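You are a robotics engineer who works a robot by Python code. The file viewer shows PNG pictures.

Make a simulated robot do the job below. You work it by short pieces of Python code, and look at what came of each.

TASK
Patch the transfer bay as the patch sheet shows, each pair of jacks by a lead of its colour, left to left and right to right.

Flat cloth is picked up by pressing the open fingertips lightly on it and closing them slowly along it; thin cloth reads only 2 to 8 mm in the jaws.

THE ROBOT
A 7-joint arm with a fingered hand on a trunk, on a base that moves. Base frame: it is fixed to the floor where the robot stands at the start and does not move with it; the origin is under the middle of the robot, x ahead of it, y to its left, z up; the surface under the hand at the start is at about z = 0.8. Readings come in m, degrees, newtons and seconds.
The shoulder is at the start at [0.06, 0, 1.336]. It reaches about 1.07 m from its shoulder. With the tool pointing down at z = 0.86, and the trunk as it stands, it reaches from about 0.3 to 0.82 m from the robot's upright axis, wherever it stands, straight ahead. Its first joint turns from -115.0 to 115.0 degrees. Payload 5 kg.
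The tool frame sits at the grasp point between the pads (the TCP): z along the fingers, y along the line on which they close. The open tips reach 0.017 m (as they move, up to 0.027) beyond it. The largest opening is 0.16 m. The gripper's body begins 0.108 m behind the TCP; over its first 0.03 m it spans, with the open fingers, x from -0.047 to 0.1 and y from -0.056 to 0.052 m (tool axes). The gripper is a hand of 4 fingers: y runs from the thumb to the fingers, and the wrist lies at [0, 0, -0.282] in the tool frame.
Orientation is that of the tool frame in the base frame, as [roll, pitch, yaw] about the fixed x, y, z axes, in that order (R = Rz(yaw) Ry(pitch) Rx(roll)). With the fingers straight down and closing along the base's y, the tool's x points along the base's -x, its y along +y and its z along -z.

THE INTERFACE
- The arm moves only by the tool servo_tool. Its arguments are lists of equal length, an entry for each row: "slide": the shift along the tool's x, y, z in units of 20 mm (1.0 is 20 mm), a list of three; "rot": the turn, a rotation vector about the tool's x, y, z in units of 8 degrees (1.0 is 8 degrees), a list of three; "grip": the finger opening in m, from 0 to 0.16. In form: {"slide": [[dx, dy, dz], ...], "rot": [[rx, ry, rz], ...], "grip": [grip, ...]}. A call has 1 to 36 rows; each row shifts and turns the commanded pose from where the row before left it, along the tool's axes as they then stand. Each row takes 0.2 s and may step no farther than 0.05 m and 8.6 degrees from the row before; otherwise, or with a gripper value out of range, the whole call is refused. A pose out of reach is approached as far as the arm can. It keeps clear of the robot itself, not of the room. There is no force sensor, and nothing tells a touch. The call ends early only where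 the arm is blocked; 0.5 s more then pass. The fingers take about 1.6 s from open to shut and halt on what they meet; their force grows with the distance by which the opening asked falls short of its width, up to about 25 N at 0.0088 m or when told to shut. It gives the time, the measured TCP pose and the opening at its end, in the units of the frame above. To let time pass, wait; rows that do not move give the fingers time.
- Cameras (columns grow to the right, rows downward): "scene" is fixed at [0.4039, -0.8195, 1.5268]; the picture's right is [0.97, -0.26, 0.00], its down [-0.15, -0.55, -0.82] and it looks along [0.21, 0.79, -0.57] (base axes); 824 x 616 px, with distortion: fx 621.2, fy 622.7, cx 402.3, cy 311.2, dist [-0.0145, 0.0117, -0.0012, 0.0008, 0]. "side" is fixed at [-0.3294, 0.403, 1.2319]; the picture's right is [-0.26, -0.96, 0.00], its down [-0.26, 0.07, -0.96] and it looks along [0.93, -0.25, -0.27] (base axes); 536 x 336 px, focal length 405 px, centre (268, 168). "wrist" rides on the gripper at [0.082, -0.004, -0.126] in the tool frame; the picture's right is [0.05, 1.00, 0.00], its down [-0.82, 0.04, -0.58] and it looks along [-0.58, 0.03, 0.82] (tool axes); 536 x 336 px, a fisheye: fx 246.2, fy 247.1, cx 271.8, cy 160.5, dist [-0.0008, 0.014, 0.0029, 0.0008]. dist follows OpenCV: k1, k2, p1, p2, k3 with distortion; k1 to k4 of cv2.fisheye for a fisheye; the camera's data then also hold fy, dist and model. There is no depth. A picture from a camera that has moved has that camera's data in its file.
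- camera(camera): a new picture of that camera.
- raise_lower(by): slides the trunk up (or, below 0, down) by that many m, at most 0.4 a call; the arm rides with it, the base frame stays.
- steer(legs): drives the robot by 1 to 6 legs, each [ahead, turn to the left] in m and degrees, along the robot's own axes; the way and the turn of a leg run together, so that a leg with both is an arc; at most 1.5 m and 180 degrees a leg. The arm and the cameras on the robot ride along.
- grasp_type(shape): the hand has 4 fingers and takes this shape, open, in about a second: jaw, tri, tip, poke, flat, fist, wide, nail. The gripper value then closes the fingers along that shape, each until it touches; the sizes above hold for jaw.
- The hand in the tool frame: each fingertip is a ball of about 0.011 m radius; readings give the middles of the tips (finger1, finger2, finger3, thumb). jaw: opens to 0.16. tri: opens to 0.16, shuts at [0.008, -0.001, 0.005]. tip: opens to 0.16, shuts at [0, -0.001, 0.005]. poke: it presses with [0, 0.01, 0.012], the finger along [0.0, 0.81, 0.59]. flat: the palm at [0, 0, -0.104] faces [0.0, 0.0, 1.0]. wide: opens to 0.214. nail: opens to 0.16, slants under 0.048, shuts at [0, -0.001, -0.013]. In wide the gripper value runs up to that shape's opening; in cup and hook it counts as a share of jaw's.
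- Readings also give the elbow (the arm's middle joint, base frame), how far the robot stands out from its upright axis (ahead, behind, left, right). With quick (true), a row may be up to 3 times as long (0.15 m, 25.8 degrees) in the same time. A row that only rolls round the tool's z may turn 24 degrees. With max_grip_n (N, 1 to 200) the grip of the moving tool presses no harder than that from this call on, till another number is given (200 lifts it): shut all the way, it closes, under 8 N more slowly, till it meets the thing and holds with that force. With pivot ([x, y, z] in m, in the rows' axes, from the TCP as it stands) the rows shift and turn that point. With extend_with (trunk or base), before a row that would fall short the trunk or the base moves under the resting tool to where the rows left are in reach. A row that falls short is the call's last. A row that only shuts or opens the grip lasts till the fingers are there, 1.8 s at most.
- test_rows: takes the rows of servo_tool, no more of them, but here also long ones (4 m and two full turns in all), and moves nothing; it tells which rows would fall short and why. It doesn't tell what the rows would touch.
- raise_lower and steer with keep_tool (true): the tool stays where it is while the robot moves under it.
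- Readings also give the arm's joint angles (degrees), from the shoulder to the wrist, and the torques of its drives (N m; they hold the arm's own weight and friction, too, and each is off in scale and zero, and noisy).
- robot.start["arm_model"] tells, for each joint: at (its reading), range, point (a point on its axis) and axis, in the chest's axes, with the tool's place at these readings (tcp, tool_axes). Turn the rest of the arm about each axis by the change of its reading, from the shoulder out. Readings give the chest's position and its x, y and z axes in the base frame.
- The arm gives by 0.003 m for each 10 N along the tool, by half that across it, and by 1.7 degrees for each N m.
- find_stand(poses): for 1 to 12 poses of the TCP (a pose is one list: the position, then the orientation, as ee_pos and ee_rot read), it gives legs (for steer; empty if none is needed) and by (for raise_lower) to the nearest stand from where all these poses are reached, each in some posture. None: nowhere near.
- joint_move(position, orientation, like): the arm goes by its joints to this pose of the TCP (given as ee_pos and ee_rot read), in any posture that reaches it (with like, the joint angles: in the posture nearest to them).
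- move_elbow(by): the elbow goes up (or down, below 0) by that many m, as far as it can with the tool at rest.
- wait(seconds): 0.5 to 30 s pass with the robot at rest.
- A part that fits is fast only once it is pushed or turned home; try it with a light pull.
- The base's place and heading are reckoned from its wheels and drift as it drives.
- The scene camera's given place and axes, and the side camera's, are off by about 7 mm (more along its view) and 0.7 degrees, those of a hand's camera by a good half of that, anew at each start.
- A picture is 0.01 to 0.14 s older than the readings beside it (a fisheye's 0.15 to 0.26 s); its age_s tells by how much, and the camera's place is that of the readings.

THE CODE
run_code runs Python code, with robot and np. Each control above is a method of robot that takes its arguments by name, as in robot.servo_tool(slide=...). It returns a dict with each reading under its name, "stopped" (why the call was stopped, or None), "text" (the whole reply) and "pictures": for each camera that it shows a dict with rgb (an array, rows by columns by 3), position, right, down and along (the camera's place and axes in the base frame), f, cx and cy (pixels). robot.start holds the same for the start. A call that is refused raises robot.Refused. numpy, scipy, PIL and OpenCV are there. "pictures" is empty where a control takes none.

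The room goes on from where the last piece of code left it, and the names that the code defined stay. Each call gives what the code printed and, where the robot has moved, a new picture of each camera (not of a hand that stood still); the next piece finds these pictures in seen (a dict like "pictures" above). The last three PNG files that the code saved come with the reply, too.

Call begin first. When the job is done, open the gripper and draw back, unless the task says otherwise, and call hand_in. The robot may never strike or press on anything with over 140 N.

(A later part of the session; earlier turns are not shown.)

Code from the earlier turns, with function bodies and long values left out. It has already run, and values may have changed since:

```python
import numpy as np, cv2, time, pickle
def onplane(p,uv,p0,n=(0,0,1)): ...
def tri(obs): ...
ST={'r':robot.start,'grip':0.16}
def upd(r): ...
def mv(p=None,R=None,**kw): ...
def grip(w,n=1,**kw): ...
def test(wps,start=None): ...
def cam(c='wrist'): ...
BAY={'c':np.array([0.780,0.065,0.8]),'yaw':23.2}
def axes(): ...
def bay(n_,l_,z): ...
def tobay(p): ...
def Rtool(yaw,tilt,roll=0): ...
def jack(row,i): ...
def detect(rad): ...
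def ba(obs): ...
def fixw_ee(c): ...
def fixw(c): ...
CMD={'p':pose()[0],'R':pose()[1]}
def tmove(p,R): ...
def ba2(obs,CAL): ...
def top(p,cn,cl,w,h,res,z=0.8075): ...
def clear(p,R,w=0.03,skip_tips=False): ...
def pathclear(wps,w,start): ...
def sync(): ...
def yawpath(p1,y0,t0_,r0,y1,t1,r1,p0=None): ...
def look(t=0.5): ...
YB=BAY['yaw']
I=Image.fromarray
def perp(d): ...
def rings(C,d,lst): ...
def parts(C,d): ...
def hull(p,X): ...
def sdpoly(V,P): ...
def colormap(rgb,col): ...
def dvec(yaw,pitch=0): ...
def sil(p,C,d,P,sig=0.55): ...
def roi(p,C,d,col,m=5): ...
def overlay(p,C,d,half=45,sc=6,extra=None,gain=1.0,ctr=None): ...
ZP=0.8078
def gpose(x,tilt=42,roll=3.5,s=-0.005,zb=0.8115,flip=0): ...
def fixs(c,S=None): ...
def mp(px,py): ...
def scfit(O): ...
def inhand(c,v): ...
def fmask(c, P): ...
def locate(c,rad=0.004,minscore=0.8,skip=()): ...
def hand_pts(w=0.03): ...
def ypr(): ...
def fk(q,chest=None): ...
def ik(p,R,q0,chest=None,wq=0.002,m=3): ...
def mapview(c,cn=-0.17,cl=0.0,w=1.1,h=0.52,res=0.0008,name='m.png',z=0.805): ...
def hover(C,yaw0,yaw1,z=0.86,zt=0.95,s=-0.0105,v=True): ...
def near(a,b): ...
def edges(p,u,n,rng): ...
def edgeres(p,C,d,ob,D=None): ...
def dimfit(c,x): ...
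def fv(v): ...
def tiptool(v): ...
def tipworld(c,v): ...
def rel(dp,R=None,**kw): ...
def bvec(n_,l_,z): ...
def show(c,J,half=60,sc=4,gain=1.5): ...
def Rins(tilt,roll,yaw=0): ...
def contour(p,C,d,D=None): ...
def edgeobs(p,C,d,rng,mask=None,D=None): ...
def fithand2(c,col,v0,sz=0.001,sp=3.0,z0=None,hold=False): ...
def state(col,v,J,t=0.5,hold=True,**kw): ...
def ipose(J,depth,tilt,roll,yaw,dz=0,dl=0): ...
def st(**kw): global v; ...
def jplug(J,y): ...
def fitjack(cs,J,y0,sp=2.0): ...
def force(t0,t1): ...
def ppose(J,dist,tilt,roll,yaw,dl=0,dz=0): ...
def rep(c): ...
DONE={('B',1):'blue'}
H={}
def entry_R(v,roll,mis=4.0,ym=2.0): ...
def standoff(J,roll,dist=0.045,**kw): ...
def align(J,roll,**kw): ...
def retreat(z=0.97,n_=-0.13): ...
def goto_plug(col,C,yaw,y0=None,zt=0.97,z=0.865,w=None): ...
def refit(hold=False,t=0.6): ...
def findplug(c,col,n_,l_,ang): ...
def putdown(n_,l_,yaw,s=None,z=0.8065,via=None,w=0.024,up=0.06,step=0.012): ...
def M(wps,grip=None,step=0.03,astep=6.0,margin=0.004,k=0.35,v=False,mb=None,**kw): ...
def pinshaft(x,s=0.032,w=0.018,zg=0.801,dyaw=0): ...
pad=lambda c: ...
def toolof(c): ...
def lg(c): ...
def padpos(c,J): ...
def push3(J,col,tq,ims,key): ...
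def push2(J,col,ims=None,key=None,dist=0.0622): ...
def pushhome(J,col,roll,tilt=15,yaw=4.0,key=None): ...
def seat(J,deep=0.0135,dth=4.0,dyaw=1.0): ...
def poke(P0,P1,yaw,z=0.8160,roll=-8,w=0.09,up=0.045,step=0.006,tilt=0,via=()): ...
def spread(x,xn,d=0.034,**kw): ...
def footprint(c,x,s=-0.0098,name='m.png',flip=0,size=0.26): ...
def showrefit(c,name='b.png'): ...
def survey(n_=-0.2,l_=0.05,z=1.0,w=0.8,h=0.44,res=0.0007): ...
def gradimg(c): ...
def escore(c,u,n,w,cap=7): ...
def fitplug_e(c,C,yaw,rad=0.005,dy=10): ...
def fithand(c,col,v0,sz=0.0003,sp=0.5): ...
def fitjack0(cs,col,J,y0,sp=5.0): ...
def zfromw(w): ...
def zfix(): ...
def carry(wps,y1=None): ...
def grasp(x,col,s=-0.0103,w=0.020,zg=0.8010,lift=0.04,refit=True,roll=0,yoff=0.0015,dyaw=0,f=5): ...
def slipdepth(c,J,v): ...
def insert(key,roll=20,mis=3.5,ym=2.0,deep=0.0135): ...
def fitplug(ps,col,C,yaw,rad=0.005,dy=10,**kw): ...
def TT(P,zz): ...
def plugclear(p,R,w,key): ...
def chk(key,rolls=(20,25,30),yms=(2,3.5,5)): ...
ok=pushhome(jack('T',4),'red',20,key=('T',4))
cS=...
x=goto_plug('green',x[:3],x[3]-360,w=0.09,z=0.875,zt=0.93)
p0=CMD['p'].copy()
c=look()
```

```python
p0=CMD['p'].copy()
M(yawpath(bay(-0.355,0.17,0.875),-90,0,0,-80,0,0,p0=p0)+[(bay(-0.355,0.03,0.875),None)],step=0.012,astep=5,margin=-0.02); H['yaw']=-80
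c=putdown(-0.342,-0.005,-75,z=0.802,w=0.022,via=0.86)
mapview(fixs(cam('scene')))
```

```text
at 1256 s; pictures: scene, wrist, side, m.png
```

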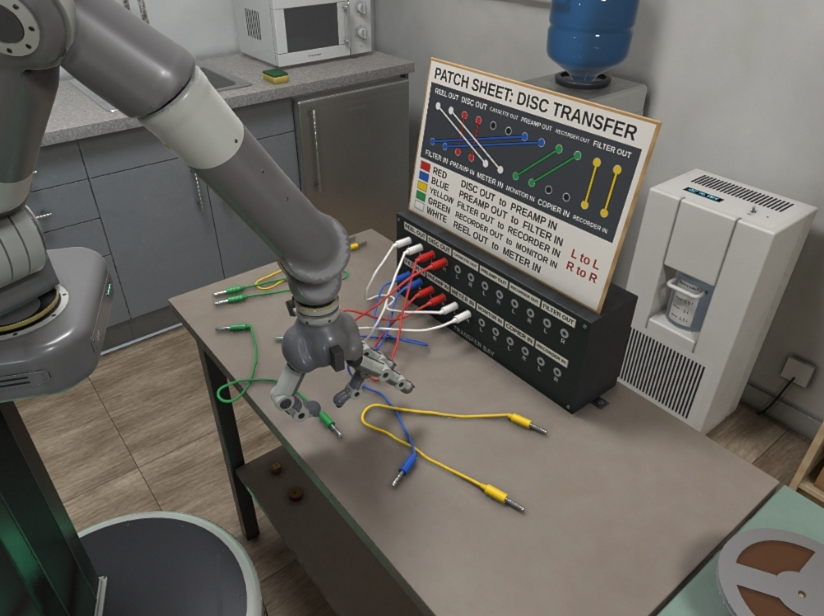

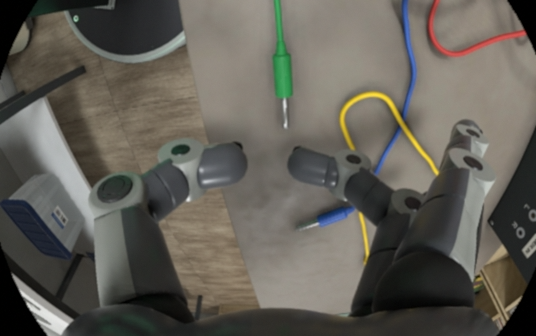

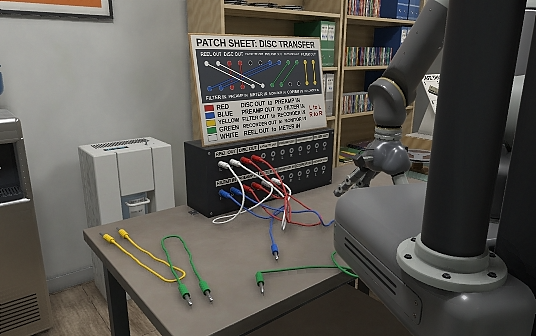

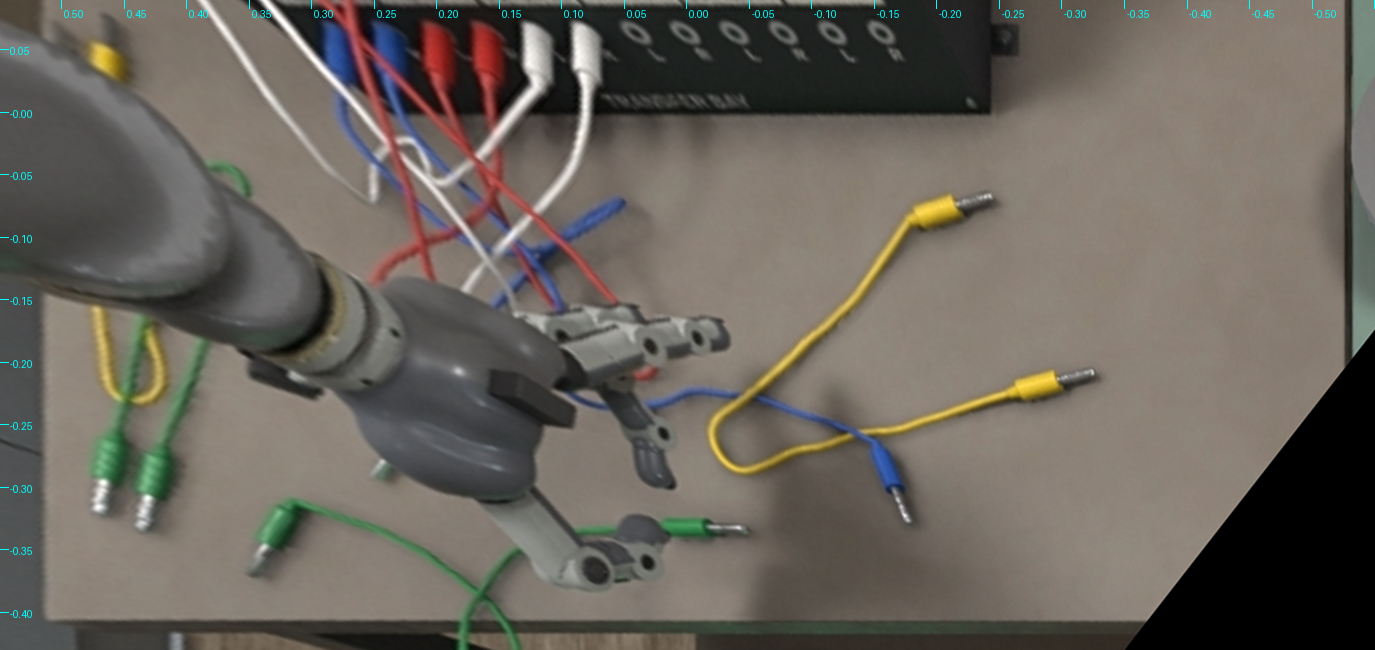

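```python
x=goto_plug('green',bay(-0.331,0.326,ZP),-187,w=0.09,z=0.875,zt=0.96)
footprint(H['c'],x)
```

```text
bay [-0.3216  0.3238  0.8761] err [-0.9  2.9  1.1] ang 0.35 w 0.0902 q [-7.0, 25.3, 33.7, 134.1, -38.4, 32.2, 154.3]
green at [-0.3363  0.3218  0.8078] yaw -189.5 e 0.16
at 1262 s; pictures: scene, wrist, side, m.png
```

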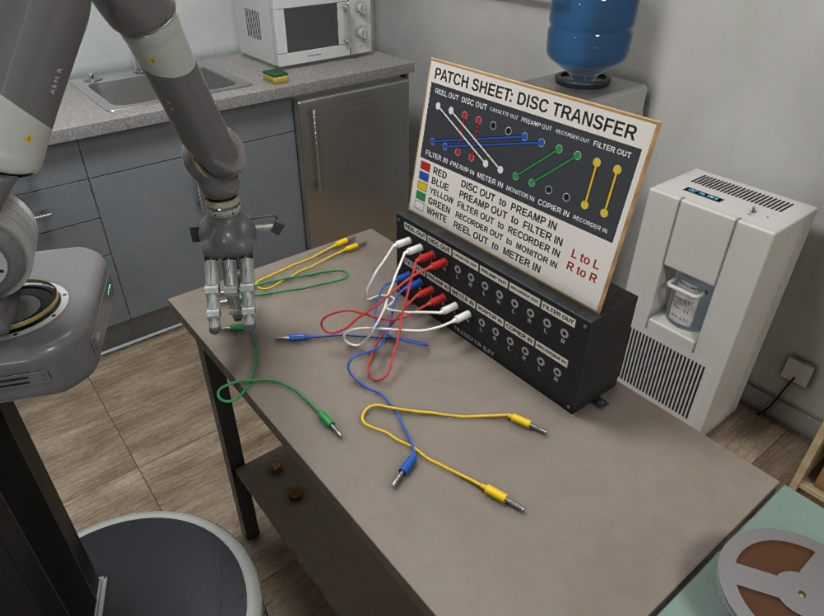

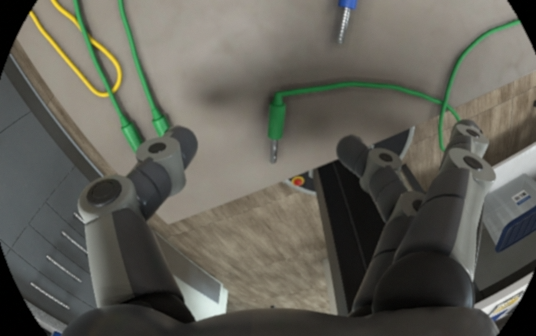

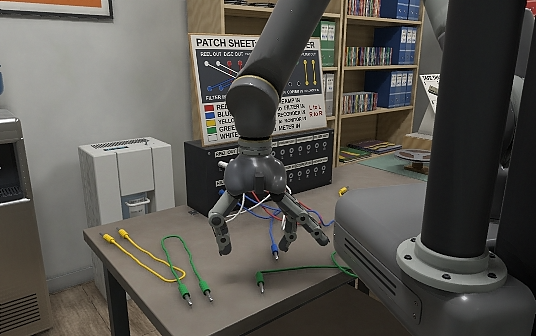

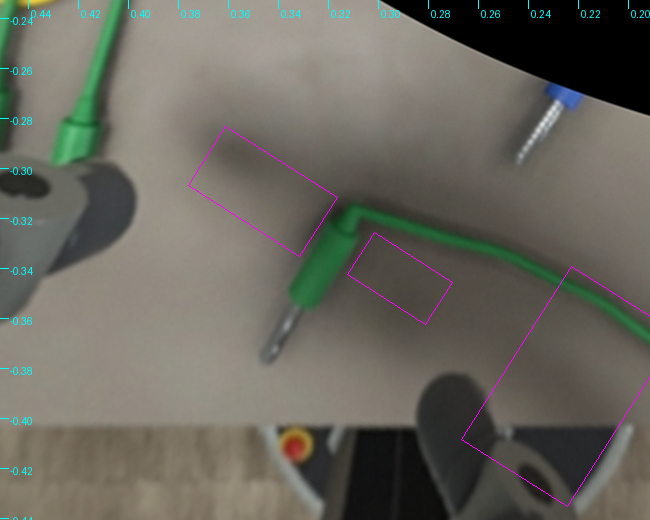

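```python
ok=grasp(x,'green',dyaw=11)
```

```text
refit [0.5 0.4] 1.3 0.15
z down 0.8017 shut 0.8033  w 0.0056 0.0055 z0 -5.1 q [-15.0, 28.3, 24.1, 135.4, -38.8, 24.8, 148.0]
in hand [-10.42  -0.96  -5.07  -0.08  -0.14] tip [-55.6  -1.   -5. ] 0.48
at 1274 s; pictures: scene, wrist, side, a.png
```

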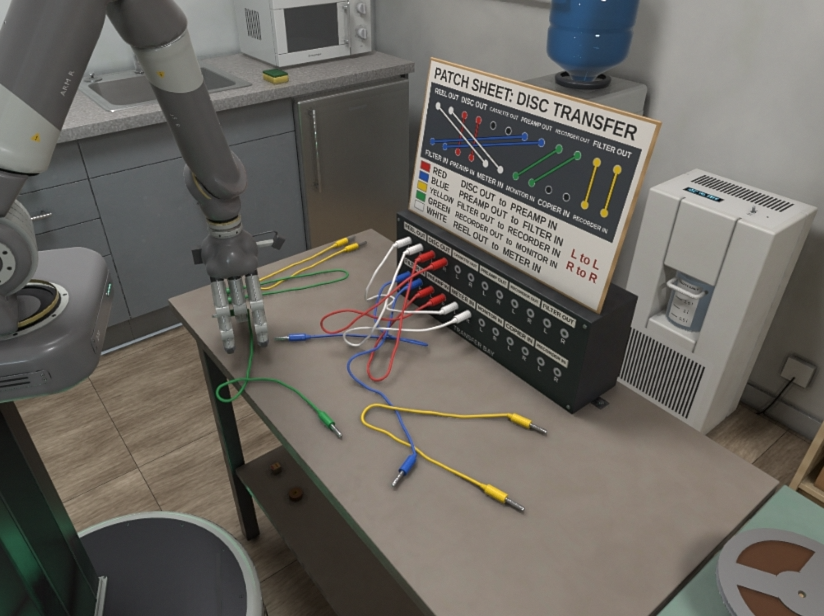

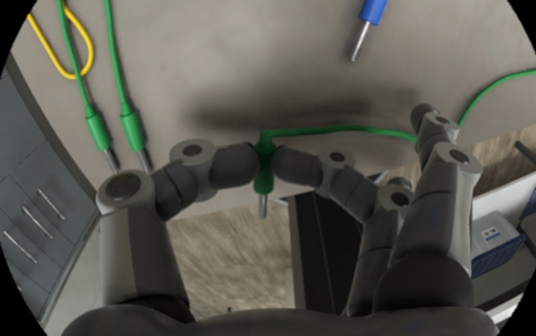

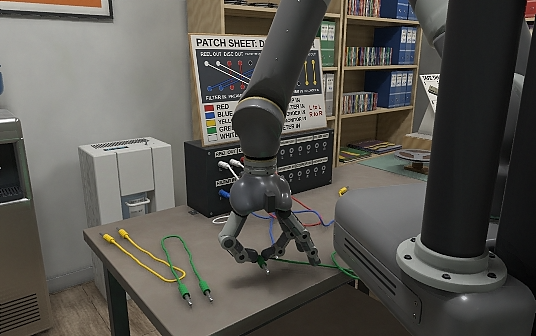

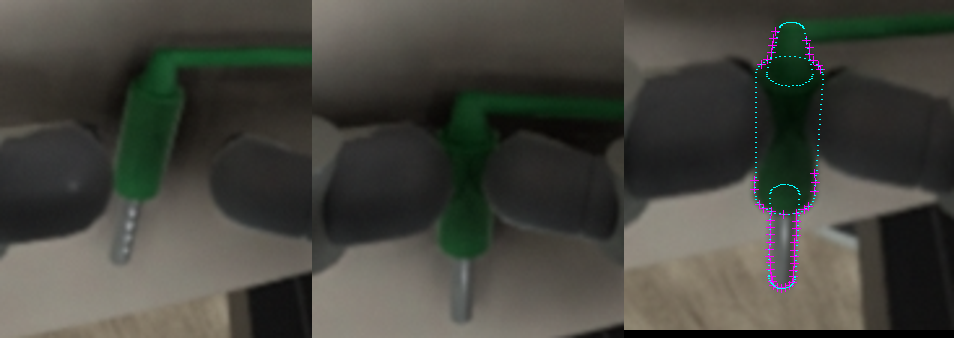

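```python
ok=carry([(-0.31,0.30,0.92,-150),(-0.29,0.20,1.02,-90),(-0.28,0.05,1.04,-30),(-0.22,-0.03,0.99,15),(-0.16,-0.025,0.94,YB)])
chk(('B',7),(17,20),(2,))
```

```text
bay [-0.1603 -0.025   0.9405] err [-0.3 -0.1  0.5] ang 0.52 w 0.0039 q [39.5, 48.0, 53.6, 95.5, -63.6, 70.2, -103.3]
refit [-10.83  -0.62  -4.98   0.    -0.65] tip [-56.   -0.6  -4.5] e 0.90 w 0.0039
tip moved 0.8 mm
17 2 [ 3.9 17.   2. ] [[45.4, 9.9, 27.4], [43.9, 8.2, 27.4], [41.1, 4.6, 30.1]]
20 2 [ 3.9 20.   2. ] [[43.2, 9.9, 27.0], [41.8, 8.2, 27.1], [39.0, 4.6, 30.0]]
at 1287 s; pictures: scene, wrist, side, d.png
```

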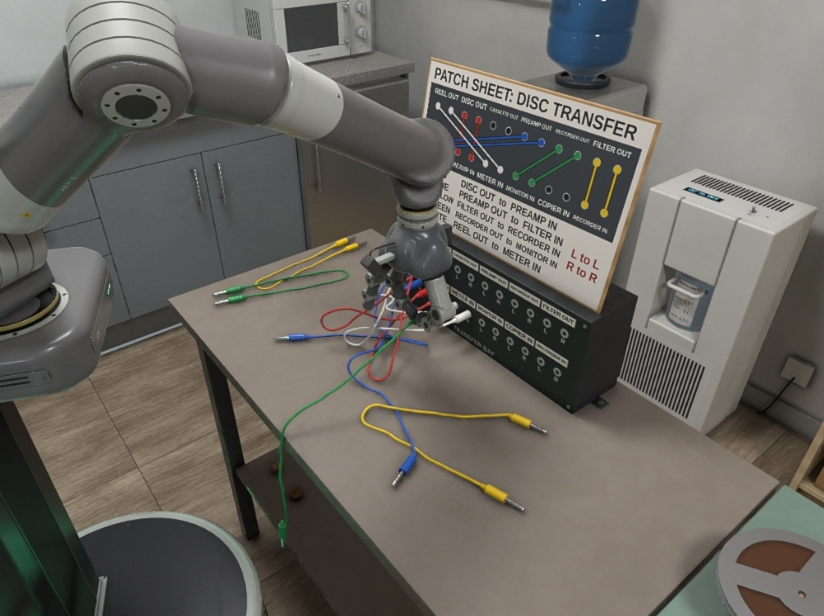

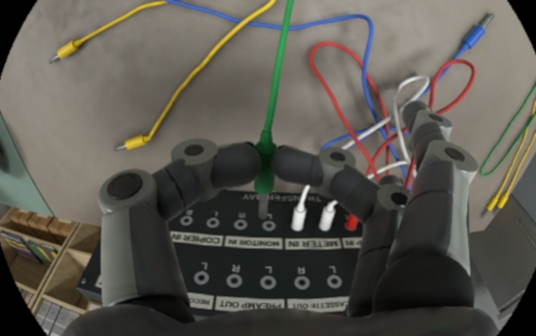

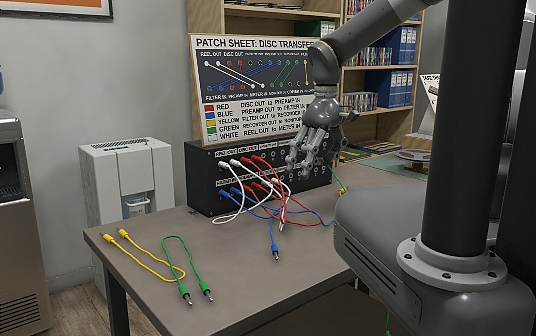

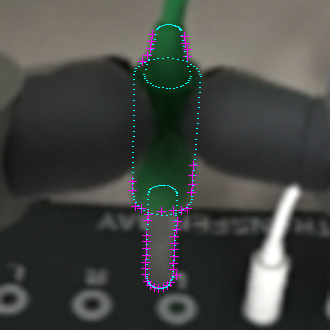

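```python
cs=fixs(cam('scene')); print(tobay(onplane(cs,(283,432),[0,0,0.803])), tobay(onplane(cs,(283,545),bay(-0.405,0,0),axes()[0])))
print(ST['r']['trunk travel left (down, up)'],ST['r']['stands out'],ST['r']['robot x, y, heading'])
W=[(bay(-0.22,0.0,1.04),Rtool(YB-15,0)),(bay(-0.32,0.02,1.10),Rtool(YB-30,0)),(bay(-0.405,0.03,1.13),Rtool(-15,5)),(bay(-0.405,0.03,1.21),Rtool(-15,10))]
print(test(W,(CMD['p'],CMD['R']))['text'][:300])
ch=np.array(ST['r']['chest position']); print(ch)
for P,R in [(bay(-0.405,0.03,1.21),Rtool(-15,10)),(bay(-0.28,-0.2,1.21),Rtool(-22,25)),(bay(-0.16,-0.40,1.21),Rtool(-28,35))]:
    print(ik(P,R,ST['r']['joint angles']))
```

```text
[[-0.4017  0.0184  0.803 ]] [[-0.405   0.0976  0.4166]]
[-0.763, 0.227] [0.694, 0.302, 0.345, 0.345] [0.0022, 0.0011, 0.3]
every row is in reach
fingertips at the last pose, as now bent (base frame): [[0.39, 0.029, 1.202], [0.395, -0.058, 1.222], [0.447, 0.014, 1.212], [0.387, -0.085, 1.224]]
[ 0.0004 -0.0001  1.155 ]
(array([101.7,  51.4, 131.8, 123. , -79. , 109.1, -71.1]), 0.0)
(array([ 71.7,   9. ,  53. , 100.3, -25.7,  57.8, -99.1]), 0.0)
(array([ 53.1,  44.5,  53.1,  60.6, -65.1,  66. , -84.9]), 0.0)
at 1292 s; pictures: scene, wrist, side
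```

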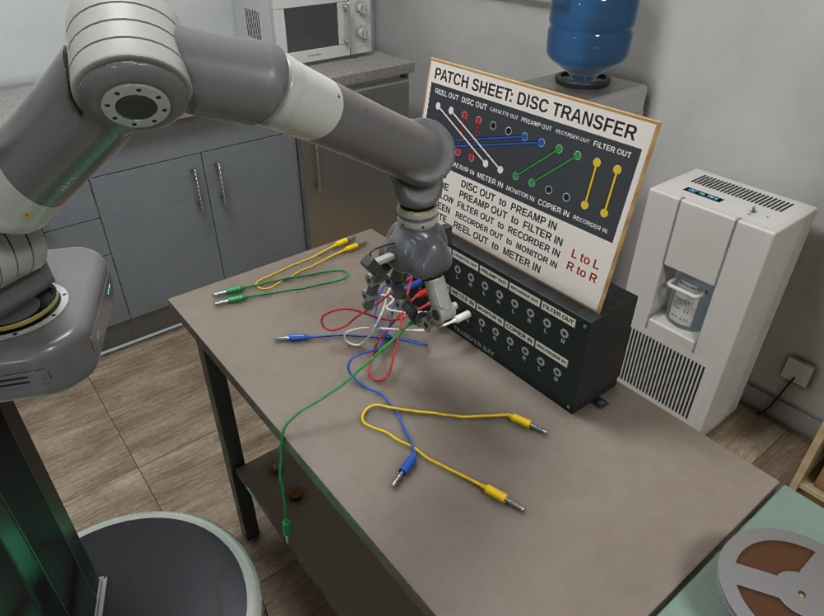

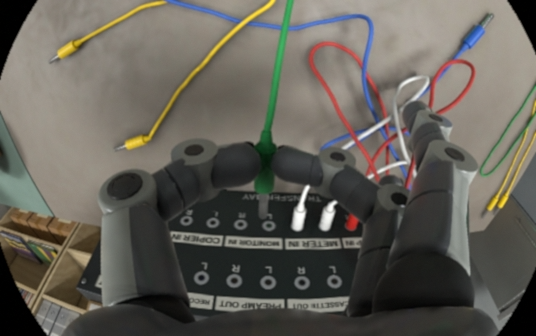

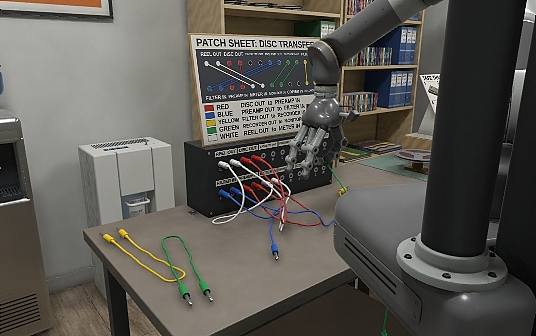

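```python
M([(bay(-0.22,-0.04,1.03),Rtool(YB-15,0)),(bay(-0.30,-0.07,1.08),Rtool(-10,0))],step=0.01,astep=3,v=True)
r=upd(robot.raise_lower(by=0.2)); print(r['stopped'],r['ee_pos'],r['chest position']); sync()
W=[(bay(-0.385,-0.10,1.33),Rtool(-20,0)),(bay(-0.385,-0.10,1.42),Rtool(-20,0))]
print(test(W,(CMD['p'],CMD['R']))['text'][:100]); print(ik(*W[-1],ST['r']['joint angles']))
```

```text
bay [-0.2989 -0.0688  1.0818] err [0.5 1.5 1.8] ang 0.30 w 0.0039 q [66.7, 23.4, 63.8, 107.0, -44.6, 75.5, -95.6]
None [0.5296, -0.1204, 1.2814] [-0.0004, -0.0001, 1.3523]
every row is in reach
fingertips at the last pose, as now bent (base frame): [[0.467, -0.082, 1.416]
(array([  84.9,    2.8,   62.6,   99.7,  -31. ,   94.6, -120.3]), 0.0)
at 1304 s; pictures: scene, wrist, side
```

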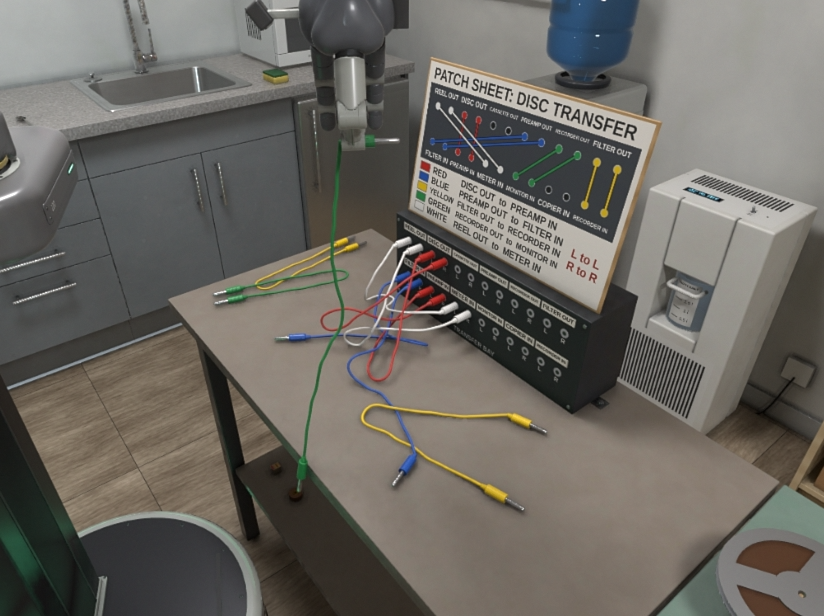

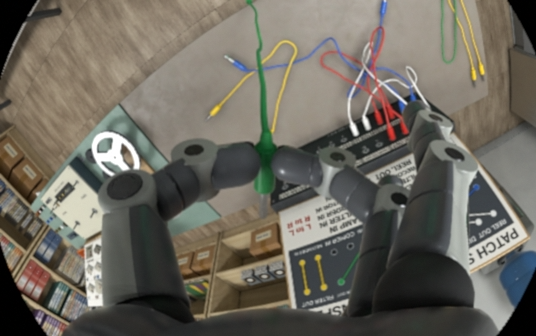

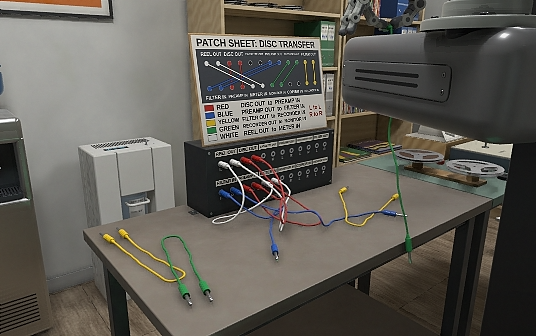

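```python
M([(bay(-0.38,-0.08,1.295),Rtool(-15,0)),(bay(-0.38,-0.08,1.41),Rtool(-20,0))],step=0.007,astep=3,v=True)
M([(bay(-0.33,-0.14,1.41),Rtool(-22,5))],step=0.005,astep=2,v=True)
```

```text
bay [-0.3808 -0.0811  1.4111] err [-0.3 -1.3  1.1] ang 0.37 w 0.0039 q [92.9, -1.4, 69.7, 103.2, -26.1, 91.9, -121.0]
bay [-0.3302 -0.1392  1.4104] err [-0.5  0.7  0.4] ang 0.17 w 0.0039 q [78.6, 15.5, 66.7, 94.3, -41.7, 89.2, -103.9]
at 1314 s; pictures: scene, wrist, side
```

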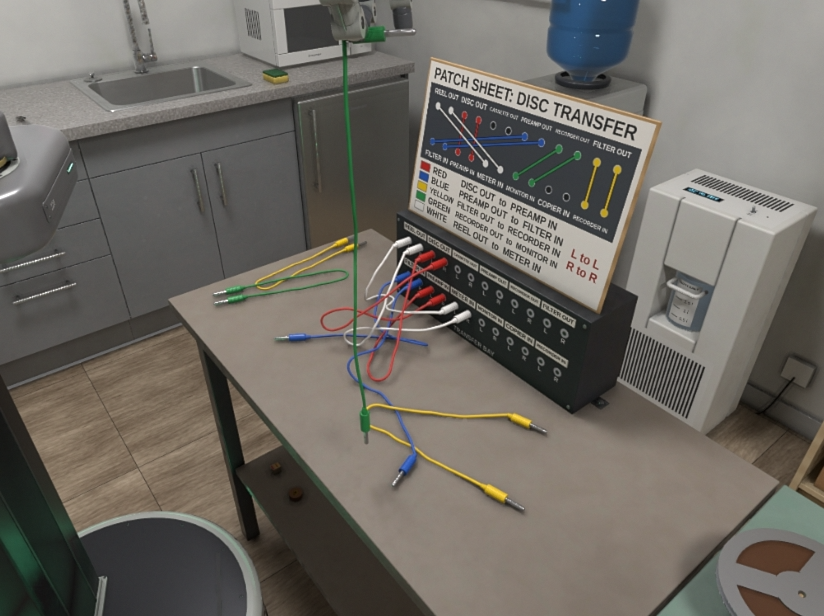

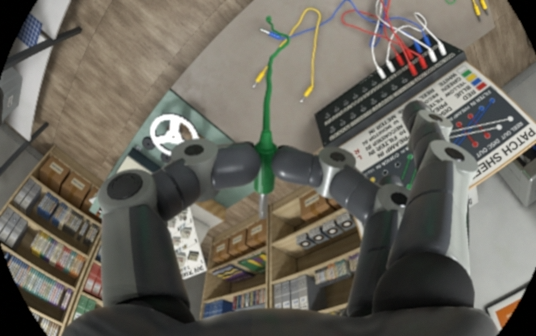

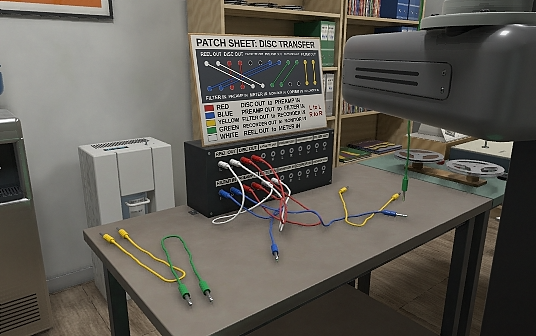

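```python
print(tobay(tri([(fixs(seen['scene']),(367,443)),(seen['side'],(404,203))])[0]) if True else '')
W=[(bay(-0.24,-0.28,1.41),Rtool(-26,18)),(bay(-0.155,-0.405,1.41),Rtool(-30,32))]
print(test(W,(CMD['p'],CMD['R']))['text'][:100]); print(ik(*W[-1],ST['r']['joint angles']))
```

```text
[-0.3379 -0.1313  0.8632]
every row is in reach
fingertips at the last pose, as now bent (base frame): [[0.819, -0.28, 1.392],
(array([ 51.8,  50.9,  62. ,  52.6, -78.6,  78. , -86.9]), 0.0)
at 1315 s; pictures: scene, wrist, side
```

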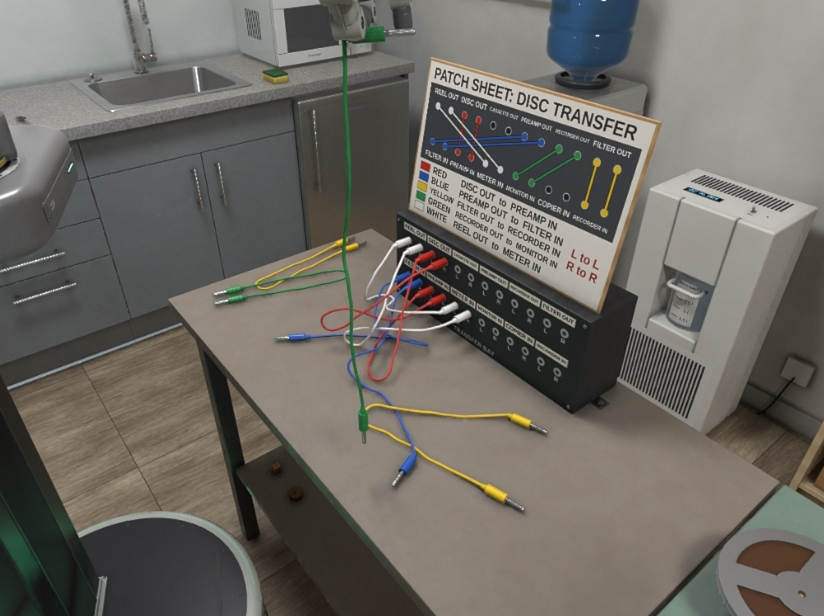

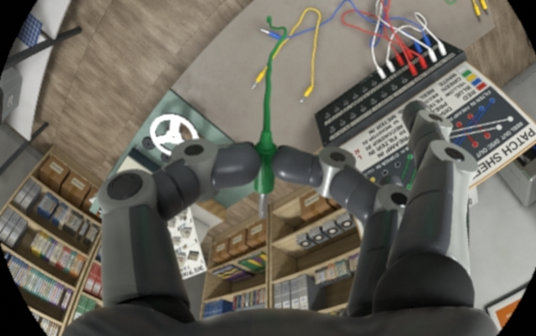

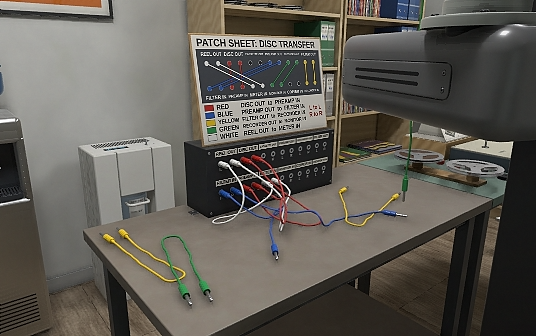

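```python
M([(bay(-0.24,-0.28,1.40),Rtool(-26,18)),(bay(-0.155,-0.405,1.385),Rtool(-30,32))],step=0.008,astep=2,v=True); upd(robot.wait(seconds=2))
M([(bay(-0.155,-0.405,1.345),None)],step=0.005)
M([(bay(-0.158,-0.345,1.30),Rtool(-28,28)),(bay(-0.162,-0.27,1.215),Rtool(-20,20))],step=0.008,astep=2,v=True)
```

```text
bay [-0.1591 -0.4042  1.3841] err [-4.1 -0.9 -0.9] ang 0.61 w 0.0039 q [49.6, 46.6, 49.4, 57.4, -65.3, 68.7, -84.6]
bay [-0.1614 -0.272   1.216 ] err [ 1.3 -1.6  1. ] ang 0.10 w 0.0039 q [53.1, 47.3, 51.9, 83.2, -64.6, 58.7, -76.2]
at 1334 s; pictures: scene, wrist, side
```

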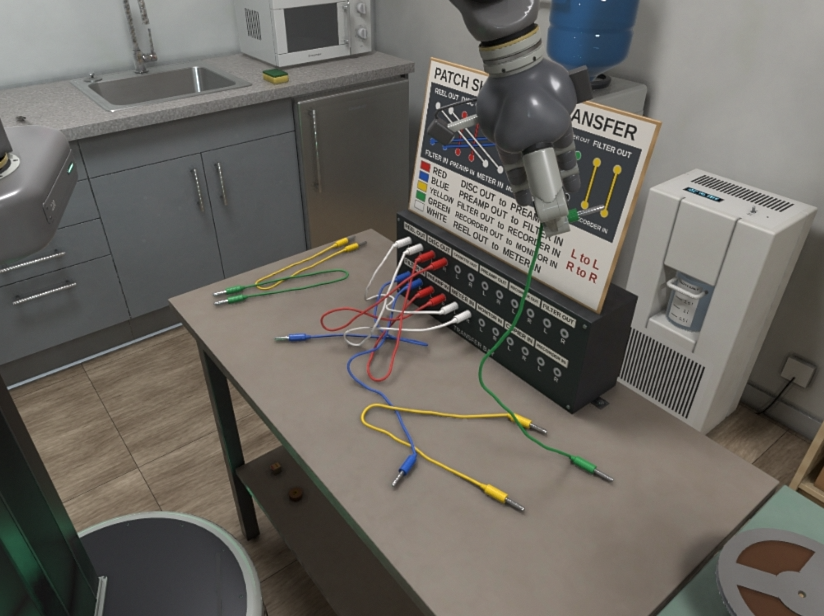

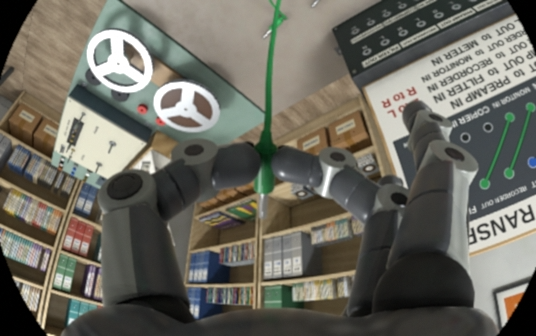

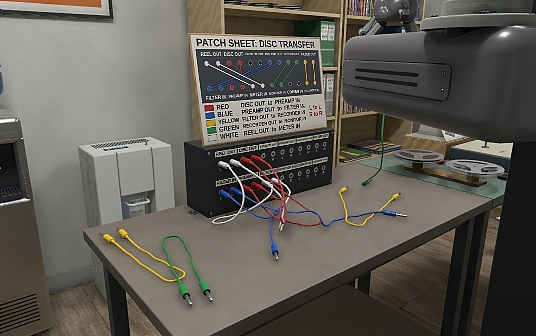

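```python
M([(bay(-0.18,-0.14,1.10),Rtool(0,10)),(bay(-0.18,-0.03,0.97),Rtool(YB,0))],step=0.01,astep=2.5,v=True); H['yaw']=YB
r=upd(robot.raise_lower(by=-0.197,keep_tool=True)); print(r['stopped'],tobay(r['ee_pos']),r['chest position'],r['joint angles']); sync()
ok=carry([(-0.16,-0.025,0.94,YB)]); chk(('B',7),(18,),(2,))
```

```text
bay [-0.1787 -0.0292  0.971 ] err [0.9 1.2 1. ] ang 0.45 w 0.0039 q [37.3, 63.0, 45.8, 97.6, -74.5, 54.9, -90.2]
None [-0.1782 -0.0291  0.9739] [0.0007, 0.0006, 1.1583] [44.7, 45.8, 58.2, 97.6, -63.6, 72.7, -105.5]
bay [-0.161  -0.0248  0.9385] err [-1.1 -0.2 -1.5] ang 0.35 w 0.0039 q [40.5, 49.5, 55.0, 95.7, -65.6, 70.6, -102.6]
refit [-10.4   -0.67  -5.07  -0.     0.04] tip [-55.6  -0.7  -5.1] e 0.87 w 0.0039
tip moved 0.5 mm
18 2 [ 3.7 18.   2. ] [[44.7, 9.4, 26.6], [43.2, 8.1, 26.7], [40.4, 4.5, 29.4]]
at 1349 s; pictures: scene, wrist, side, d.png
```

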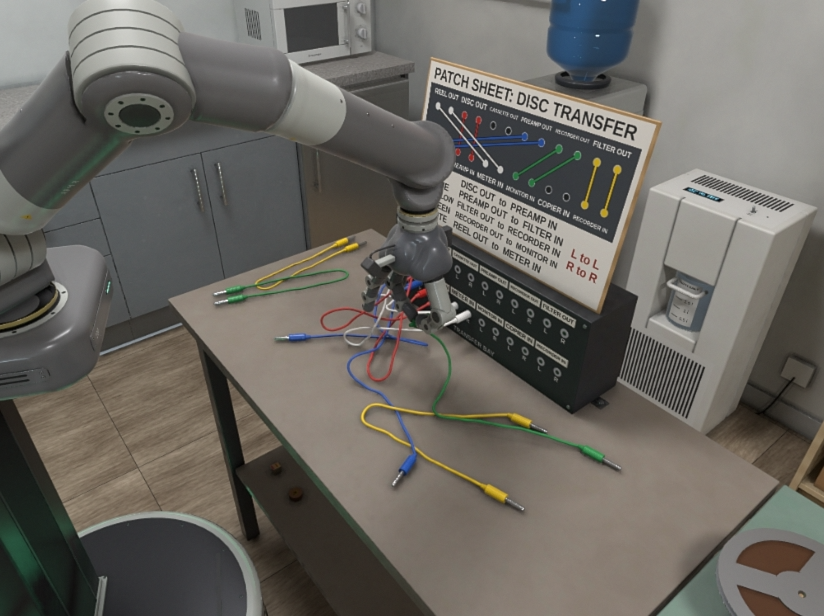

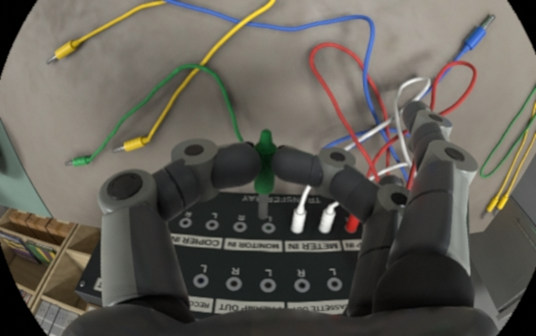

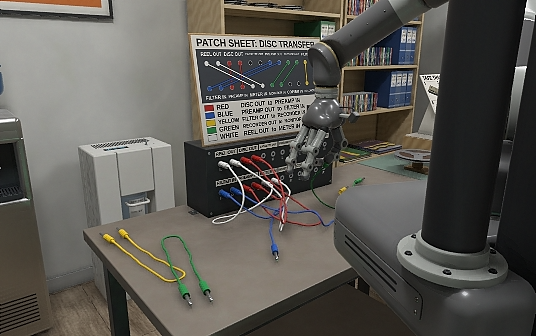

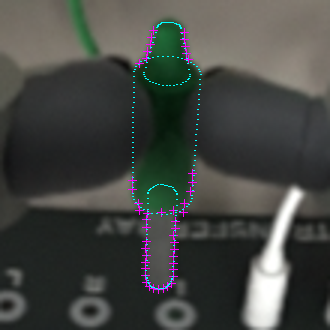

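```python
ok=insert(('B',7),roll=18,deep=0.013)
```

```text
bay [-0.0998 -0.0165  0.8584] err [ 0.4  0.2 -2.3] ang 0.52 w 0.0039 q [38.9, 68.7, 56.5, 78.0, -59.4, 72.8, -118.1]
tip [[-13.8, 1.1, -1.7], [-8.5, -1.0, 1.0], [-5.1, -0.3, -0.8], [0.2, -0.2, -1.1], [1.0, 0.7, 0.9], [1.5, 1.0, 0.5], [2.7, 0.1, -0.2]] [5.7 0.6 0.3] v [-10.8   -0.64  -5.05   0.05  -0.18] rings 4
entered: F [-0.7  0.2  1. ] slip 0.3 depth 5.4
seat: F [ 2.7 -0.5  0.8] slip 0.3 depth 8.5 off [ 0.1 -0.3 -3.5] clear 8.0
seat: F [ 6.6  1.1 -0.7] slip 1.3 depth 9.7 off [ 0.7 -1.7 -2. ] clear 5.3
SEATED
at 1365 s; pictures: scene, wrist, side, b.png
```

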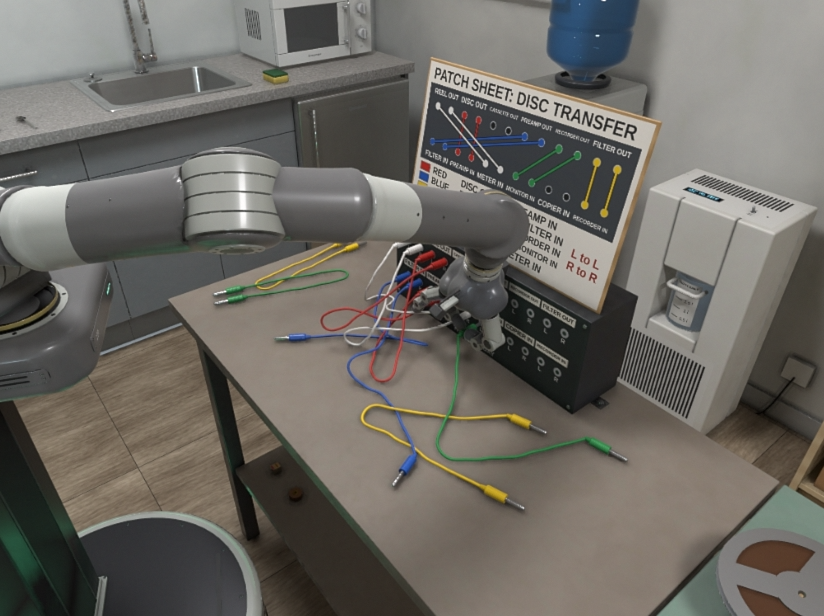

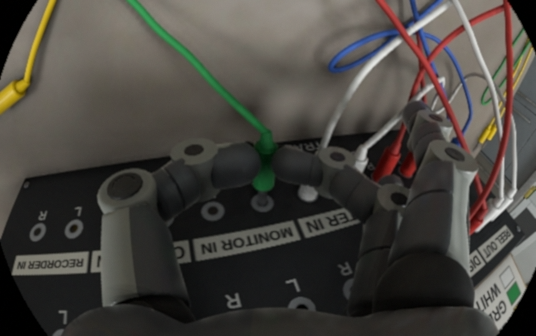

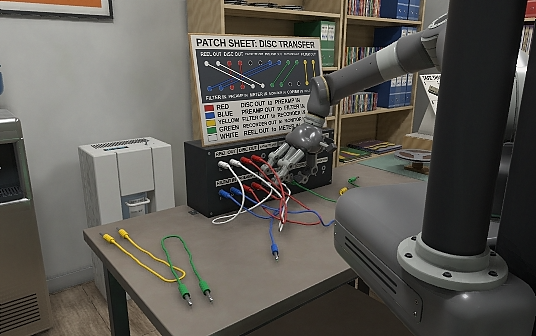

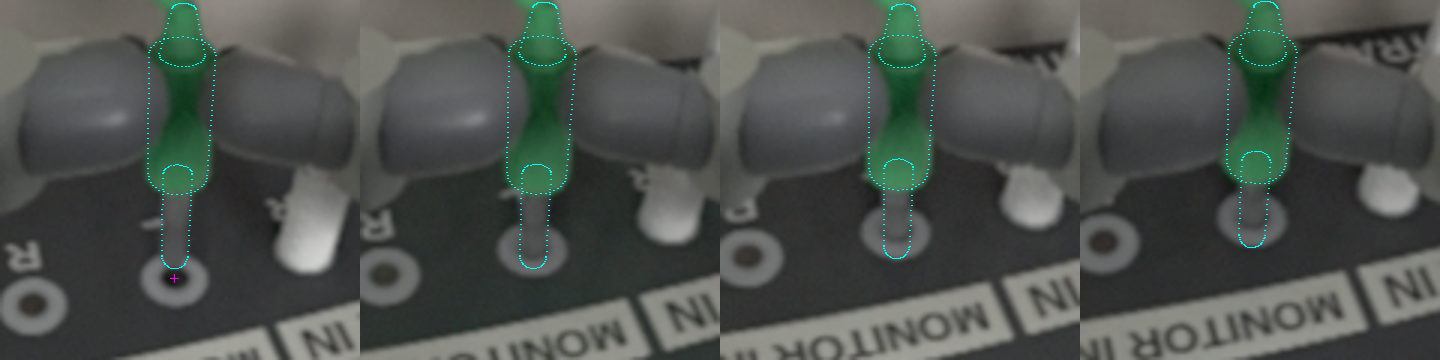

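```python
ok=pushhome(jack('B',7),'green',18,key=('B',7)); print(ok)
def retreat2(z=0.99,n_=-0.15,dry=False):
    R=CMD['R']; up=-R[:,2]; p0=CMD['p']; p1=p0+up*0.016+bvec(-0.008,0,0); p2=p1+bvec(-0.022,-0.028,0.012); p3=p2+bvec(-0.02,-0.005,0.03)
    worst={}
    for a,b in ((p0,p1),(p1,p2),(p2,p3)):
        for t in np.linspace(0,1,8):
            for k in DONE:
                d=plugclear(a+(b-a)*t,R,0.022,k); worst[k]=min(worst.get(k,1),d)
    print({k:round(v*1000,1) for k,v in worst.items() if v<0.02})
    if dry: return
    M([(p1,None),(p2,None),(p3,None)],step=0.008,margin=0.0); b=tobay(p3)
    M([(bay(n_,b[1],max(z,b[2])),Rtool(BAY['yaw'],0))],step=0.02,margin=0.002); H['yaw']=BAY['yaw']
retreat2(dry=True)
```

```text
released: depth 7.8 yaw 1.3 e 0.27
start: pad [-55.6   0.9   0.5] F [2.  0.4 0.4] w 0.0013
push (pad,F,w) [(-49.1, 8.0, 0.0016), (-41.3, 9.6, 0.0016), (-40.5, 18.6, 0.0019), (-39.7, 24.3, 0.0021)] lat [-0.2  0.1]
final depth 29.4 e 0.32
True
{('B', 6): -0.2, ('T', 3): 17.3, ('T', 4): -3.2, ('B', 7): 2.4}
at 1387 s; pictures: scene, wrist, side, c.png
```

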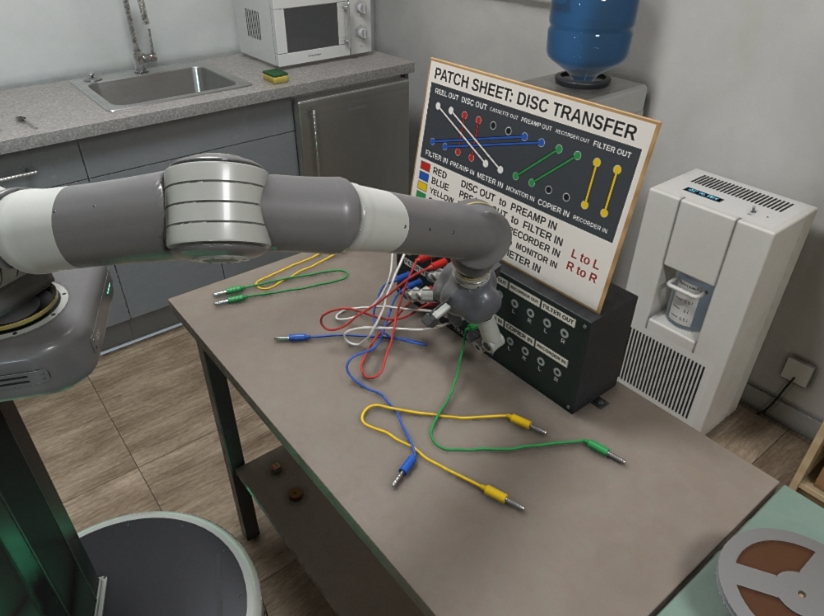

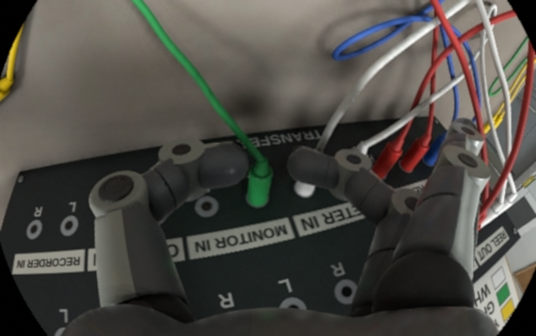

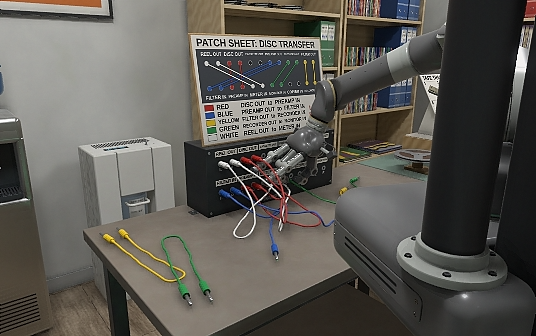

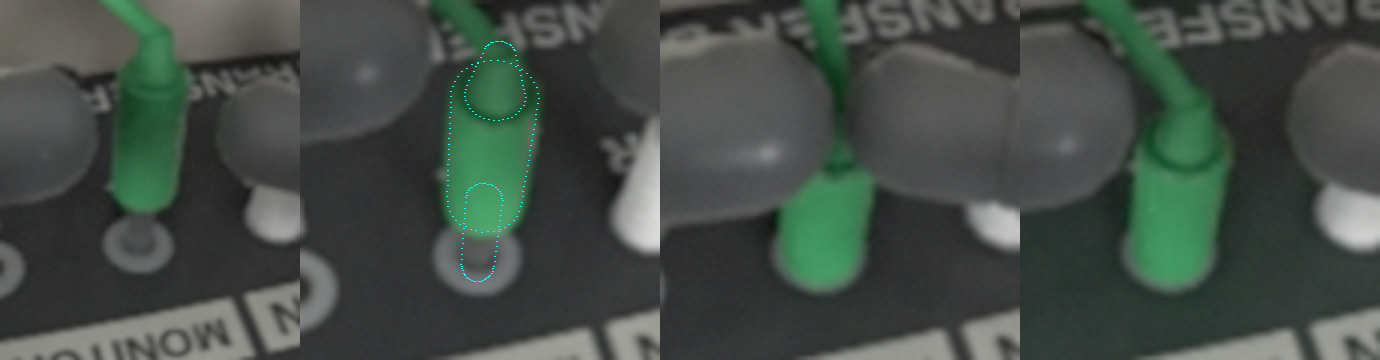

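```python
def retreat2(z=0.99,n_=-0.15,dry=False):
    R=CMD['R']; p0=CMD['p']; p1=p0+bvec(-0.028,0,0.003); p2=p1+bvec(-0.012,-0.036,0.003); p3=p2+bvec(-0.015,-0.005,0.04)
    worst={}
    for a,b in ((p0,p1),(p1,p2),(p2,p3)):
        for t in np.linspace(0,1,8):
            for k in DONE:
                d=plugclear(a+(b-a)*t,R,0.022,k); worst[k]=min(worst.get(k,1),d)
    print({k:round(v*1000,1) for k,v in worst.items() if v<0.02})
    if dry or min(v for k,v in worst.items() if k[0]=='T')<0.002: return
    M([(p1,None),(p2,None),(p3,None)],step=0.008,margin=0.0); b=tobay(p3)
    M([(bay(n_,b[1],max(z,b[2])),Rtool(BAY['yaw'],0))],step=0.02,margin=0.002); H['yaw']=BAY['yaw']
retreat2()
```

```text
{('B', 6): -0.2, ('T', 4): 8.5, ('B', 7): 2.3}
at 1392 s; pictures: scene, wrist, side
```

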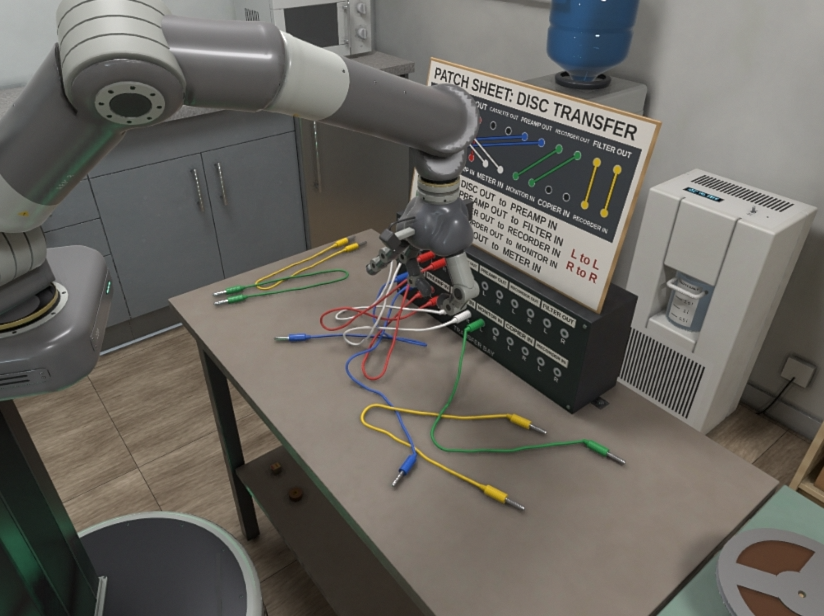

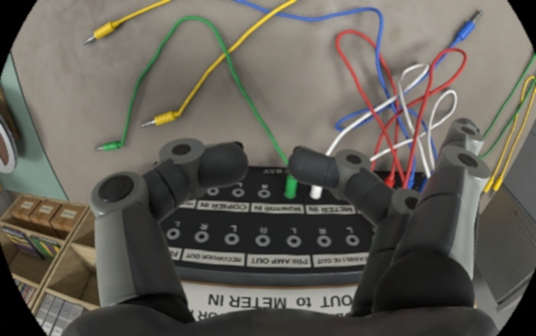

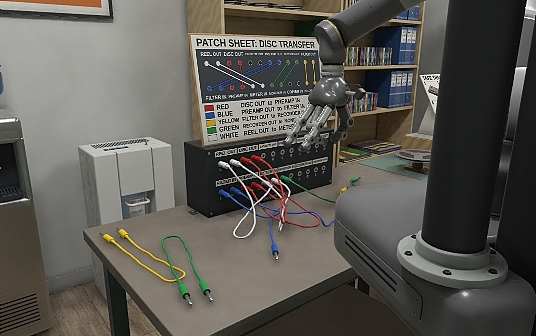

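```python
x=goto_plug('green',bay(-0.282,0.4585,ZP),-170,w=0.09,z=0.875,zt=1.0)
xn=findplug(H['c'],'green',-0.293,0.4216,257); footprint(H['c'],x)
```

```text
bay [-0.2712  0.4554  0.8755] err [ 0.8 -0.5  0.5] ang 0.36 w 0.0902 q [-25.5, 34.7, 31.5, 117.4, -41.5, 41.8, 146.7]
green at [-0.2821  0.4562  0.8078] yaw -170.5 e 0.17
green [-0.2947  0.4202] yaw 189.2 e 0.16
at 1402 s; pictures: scene, wrist, side, m.png
```

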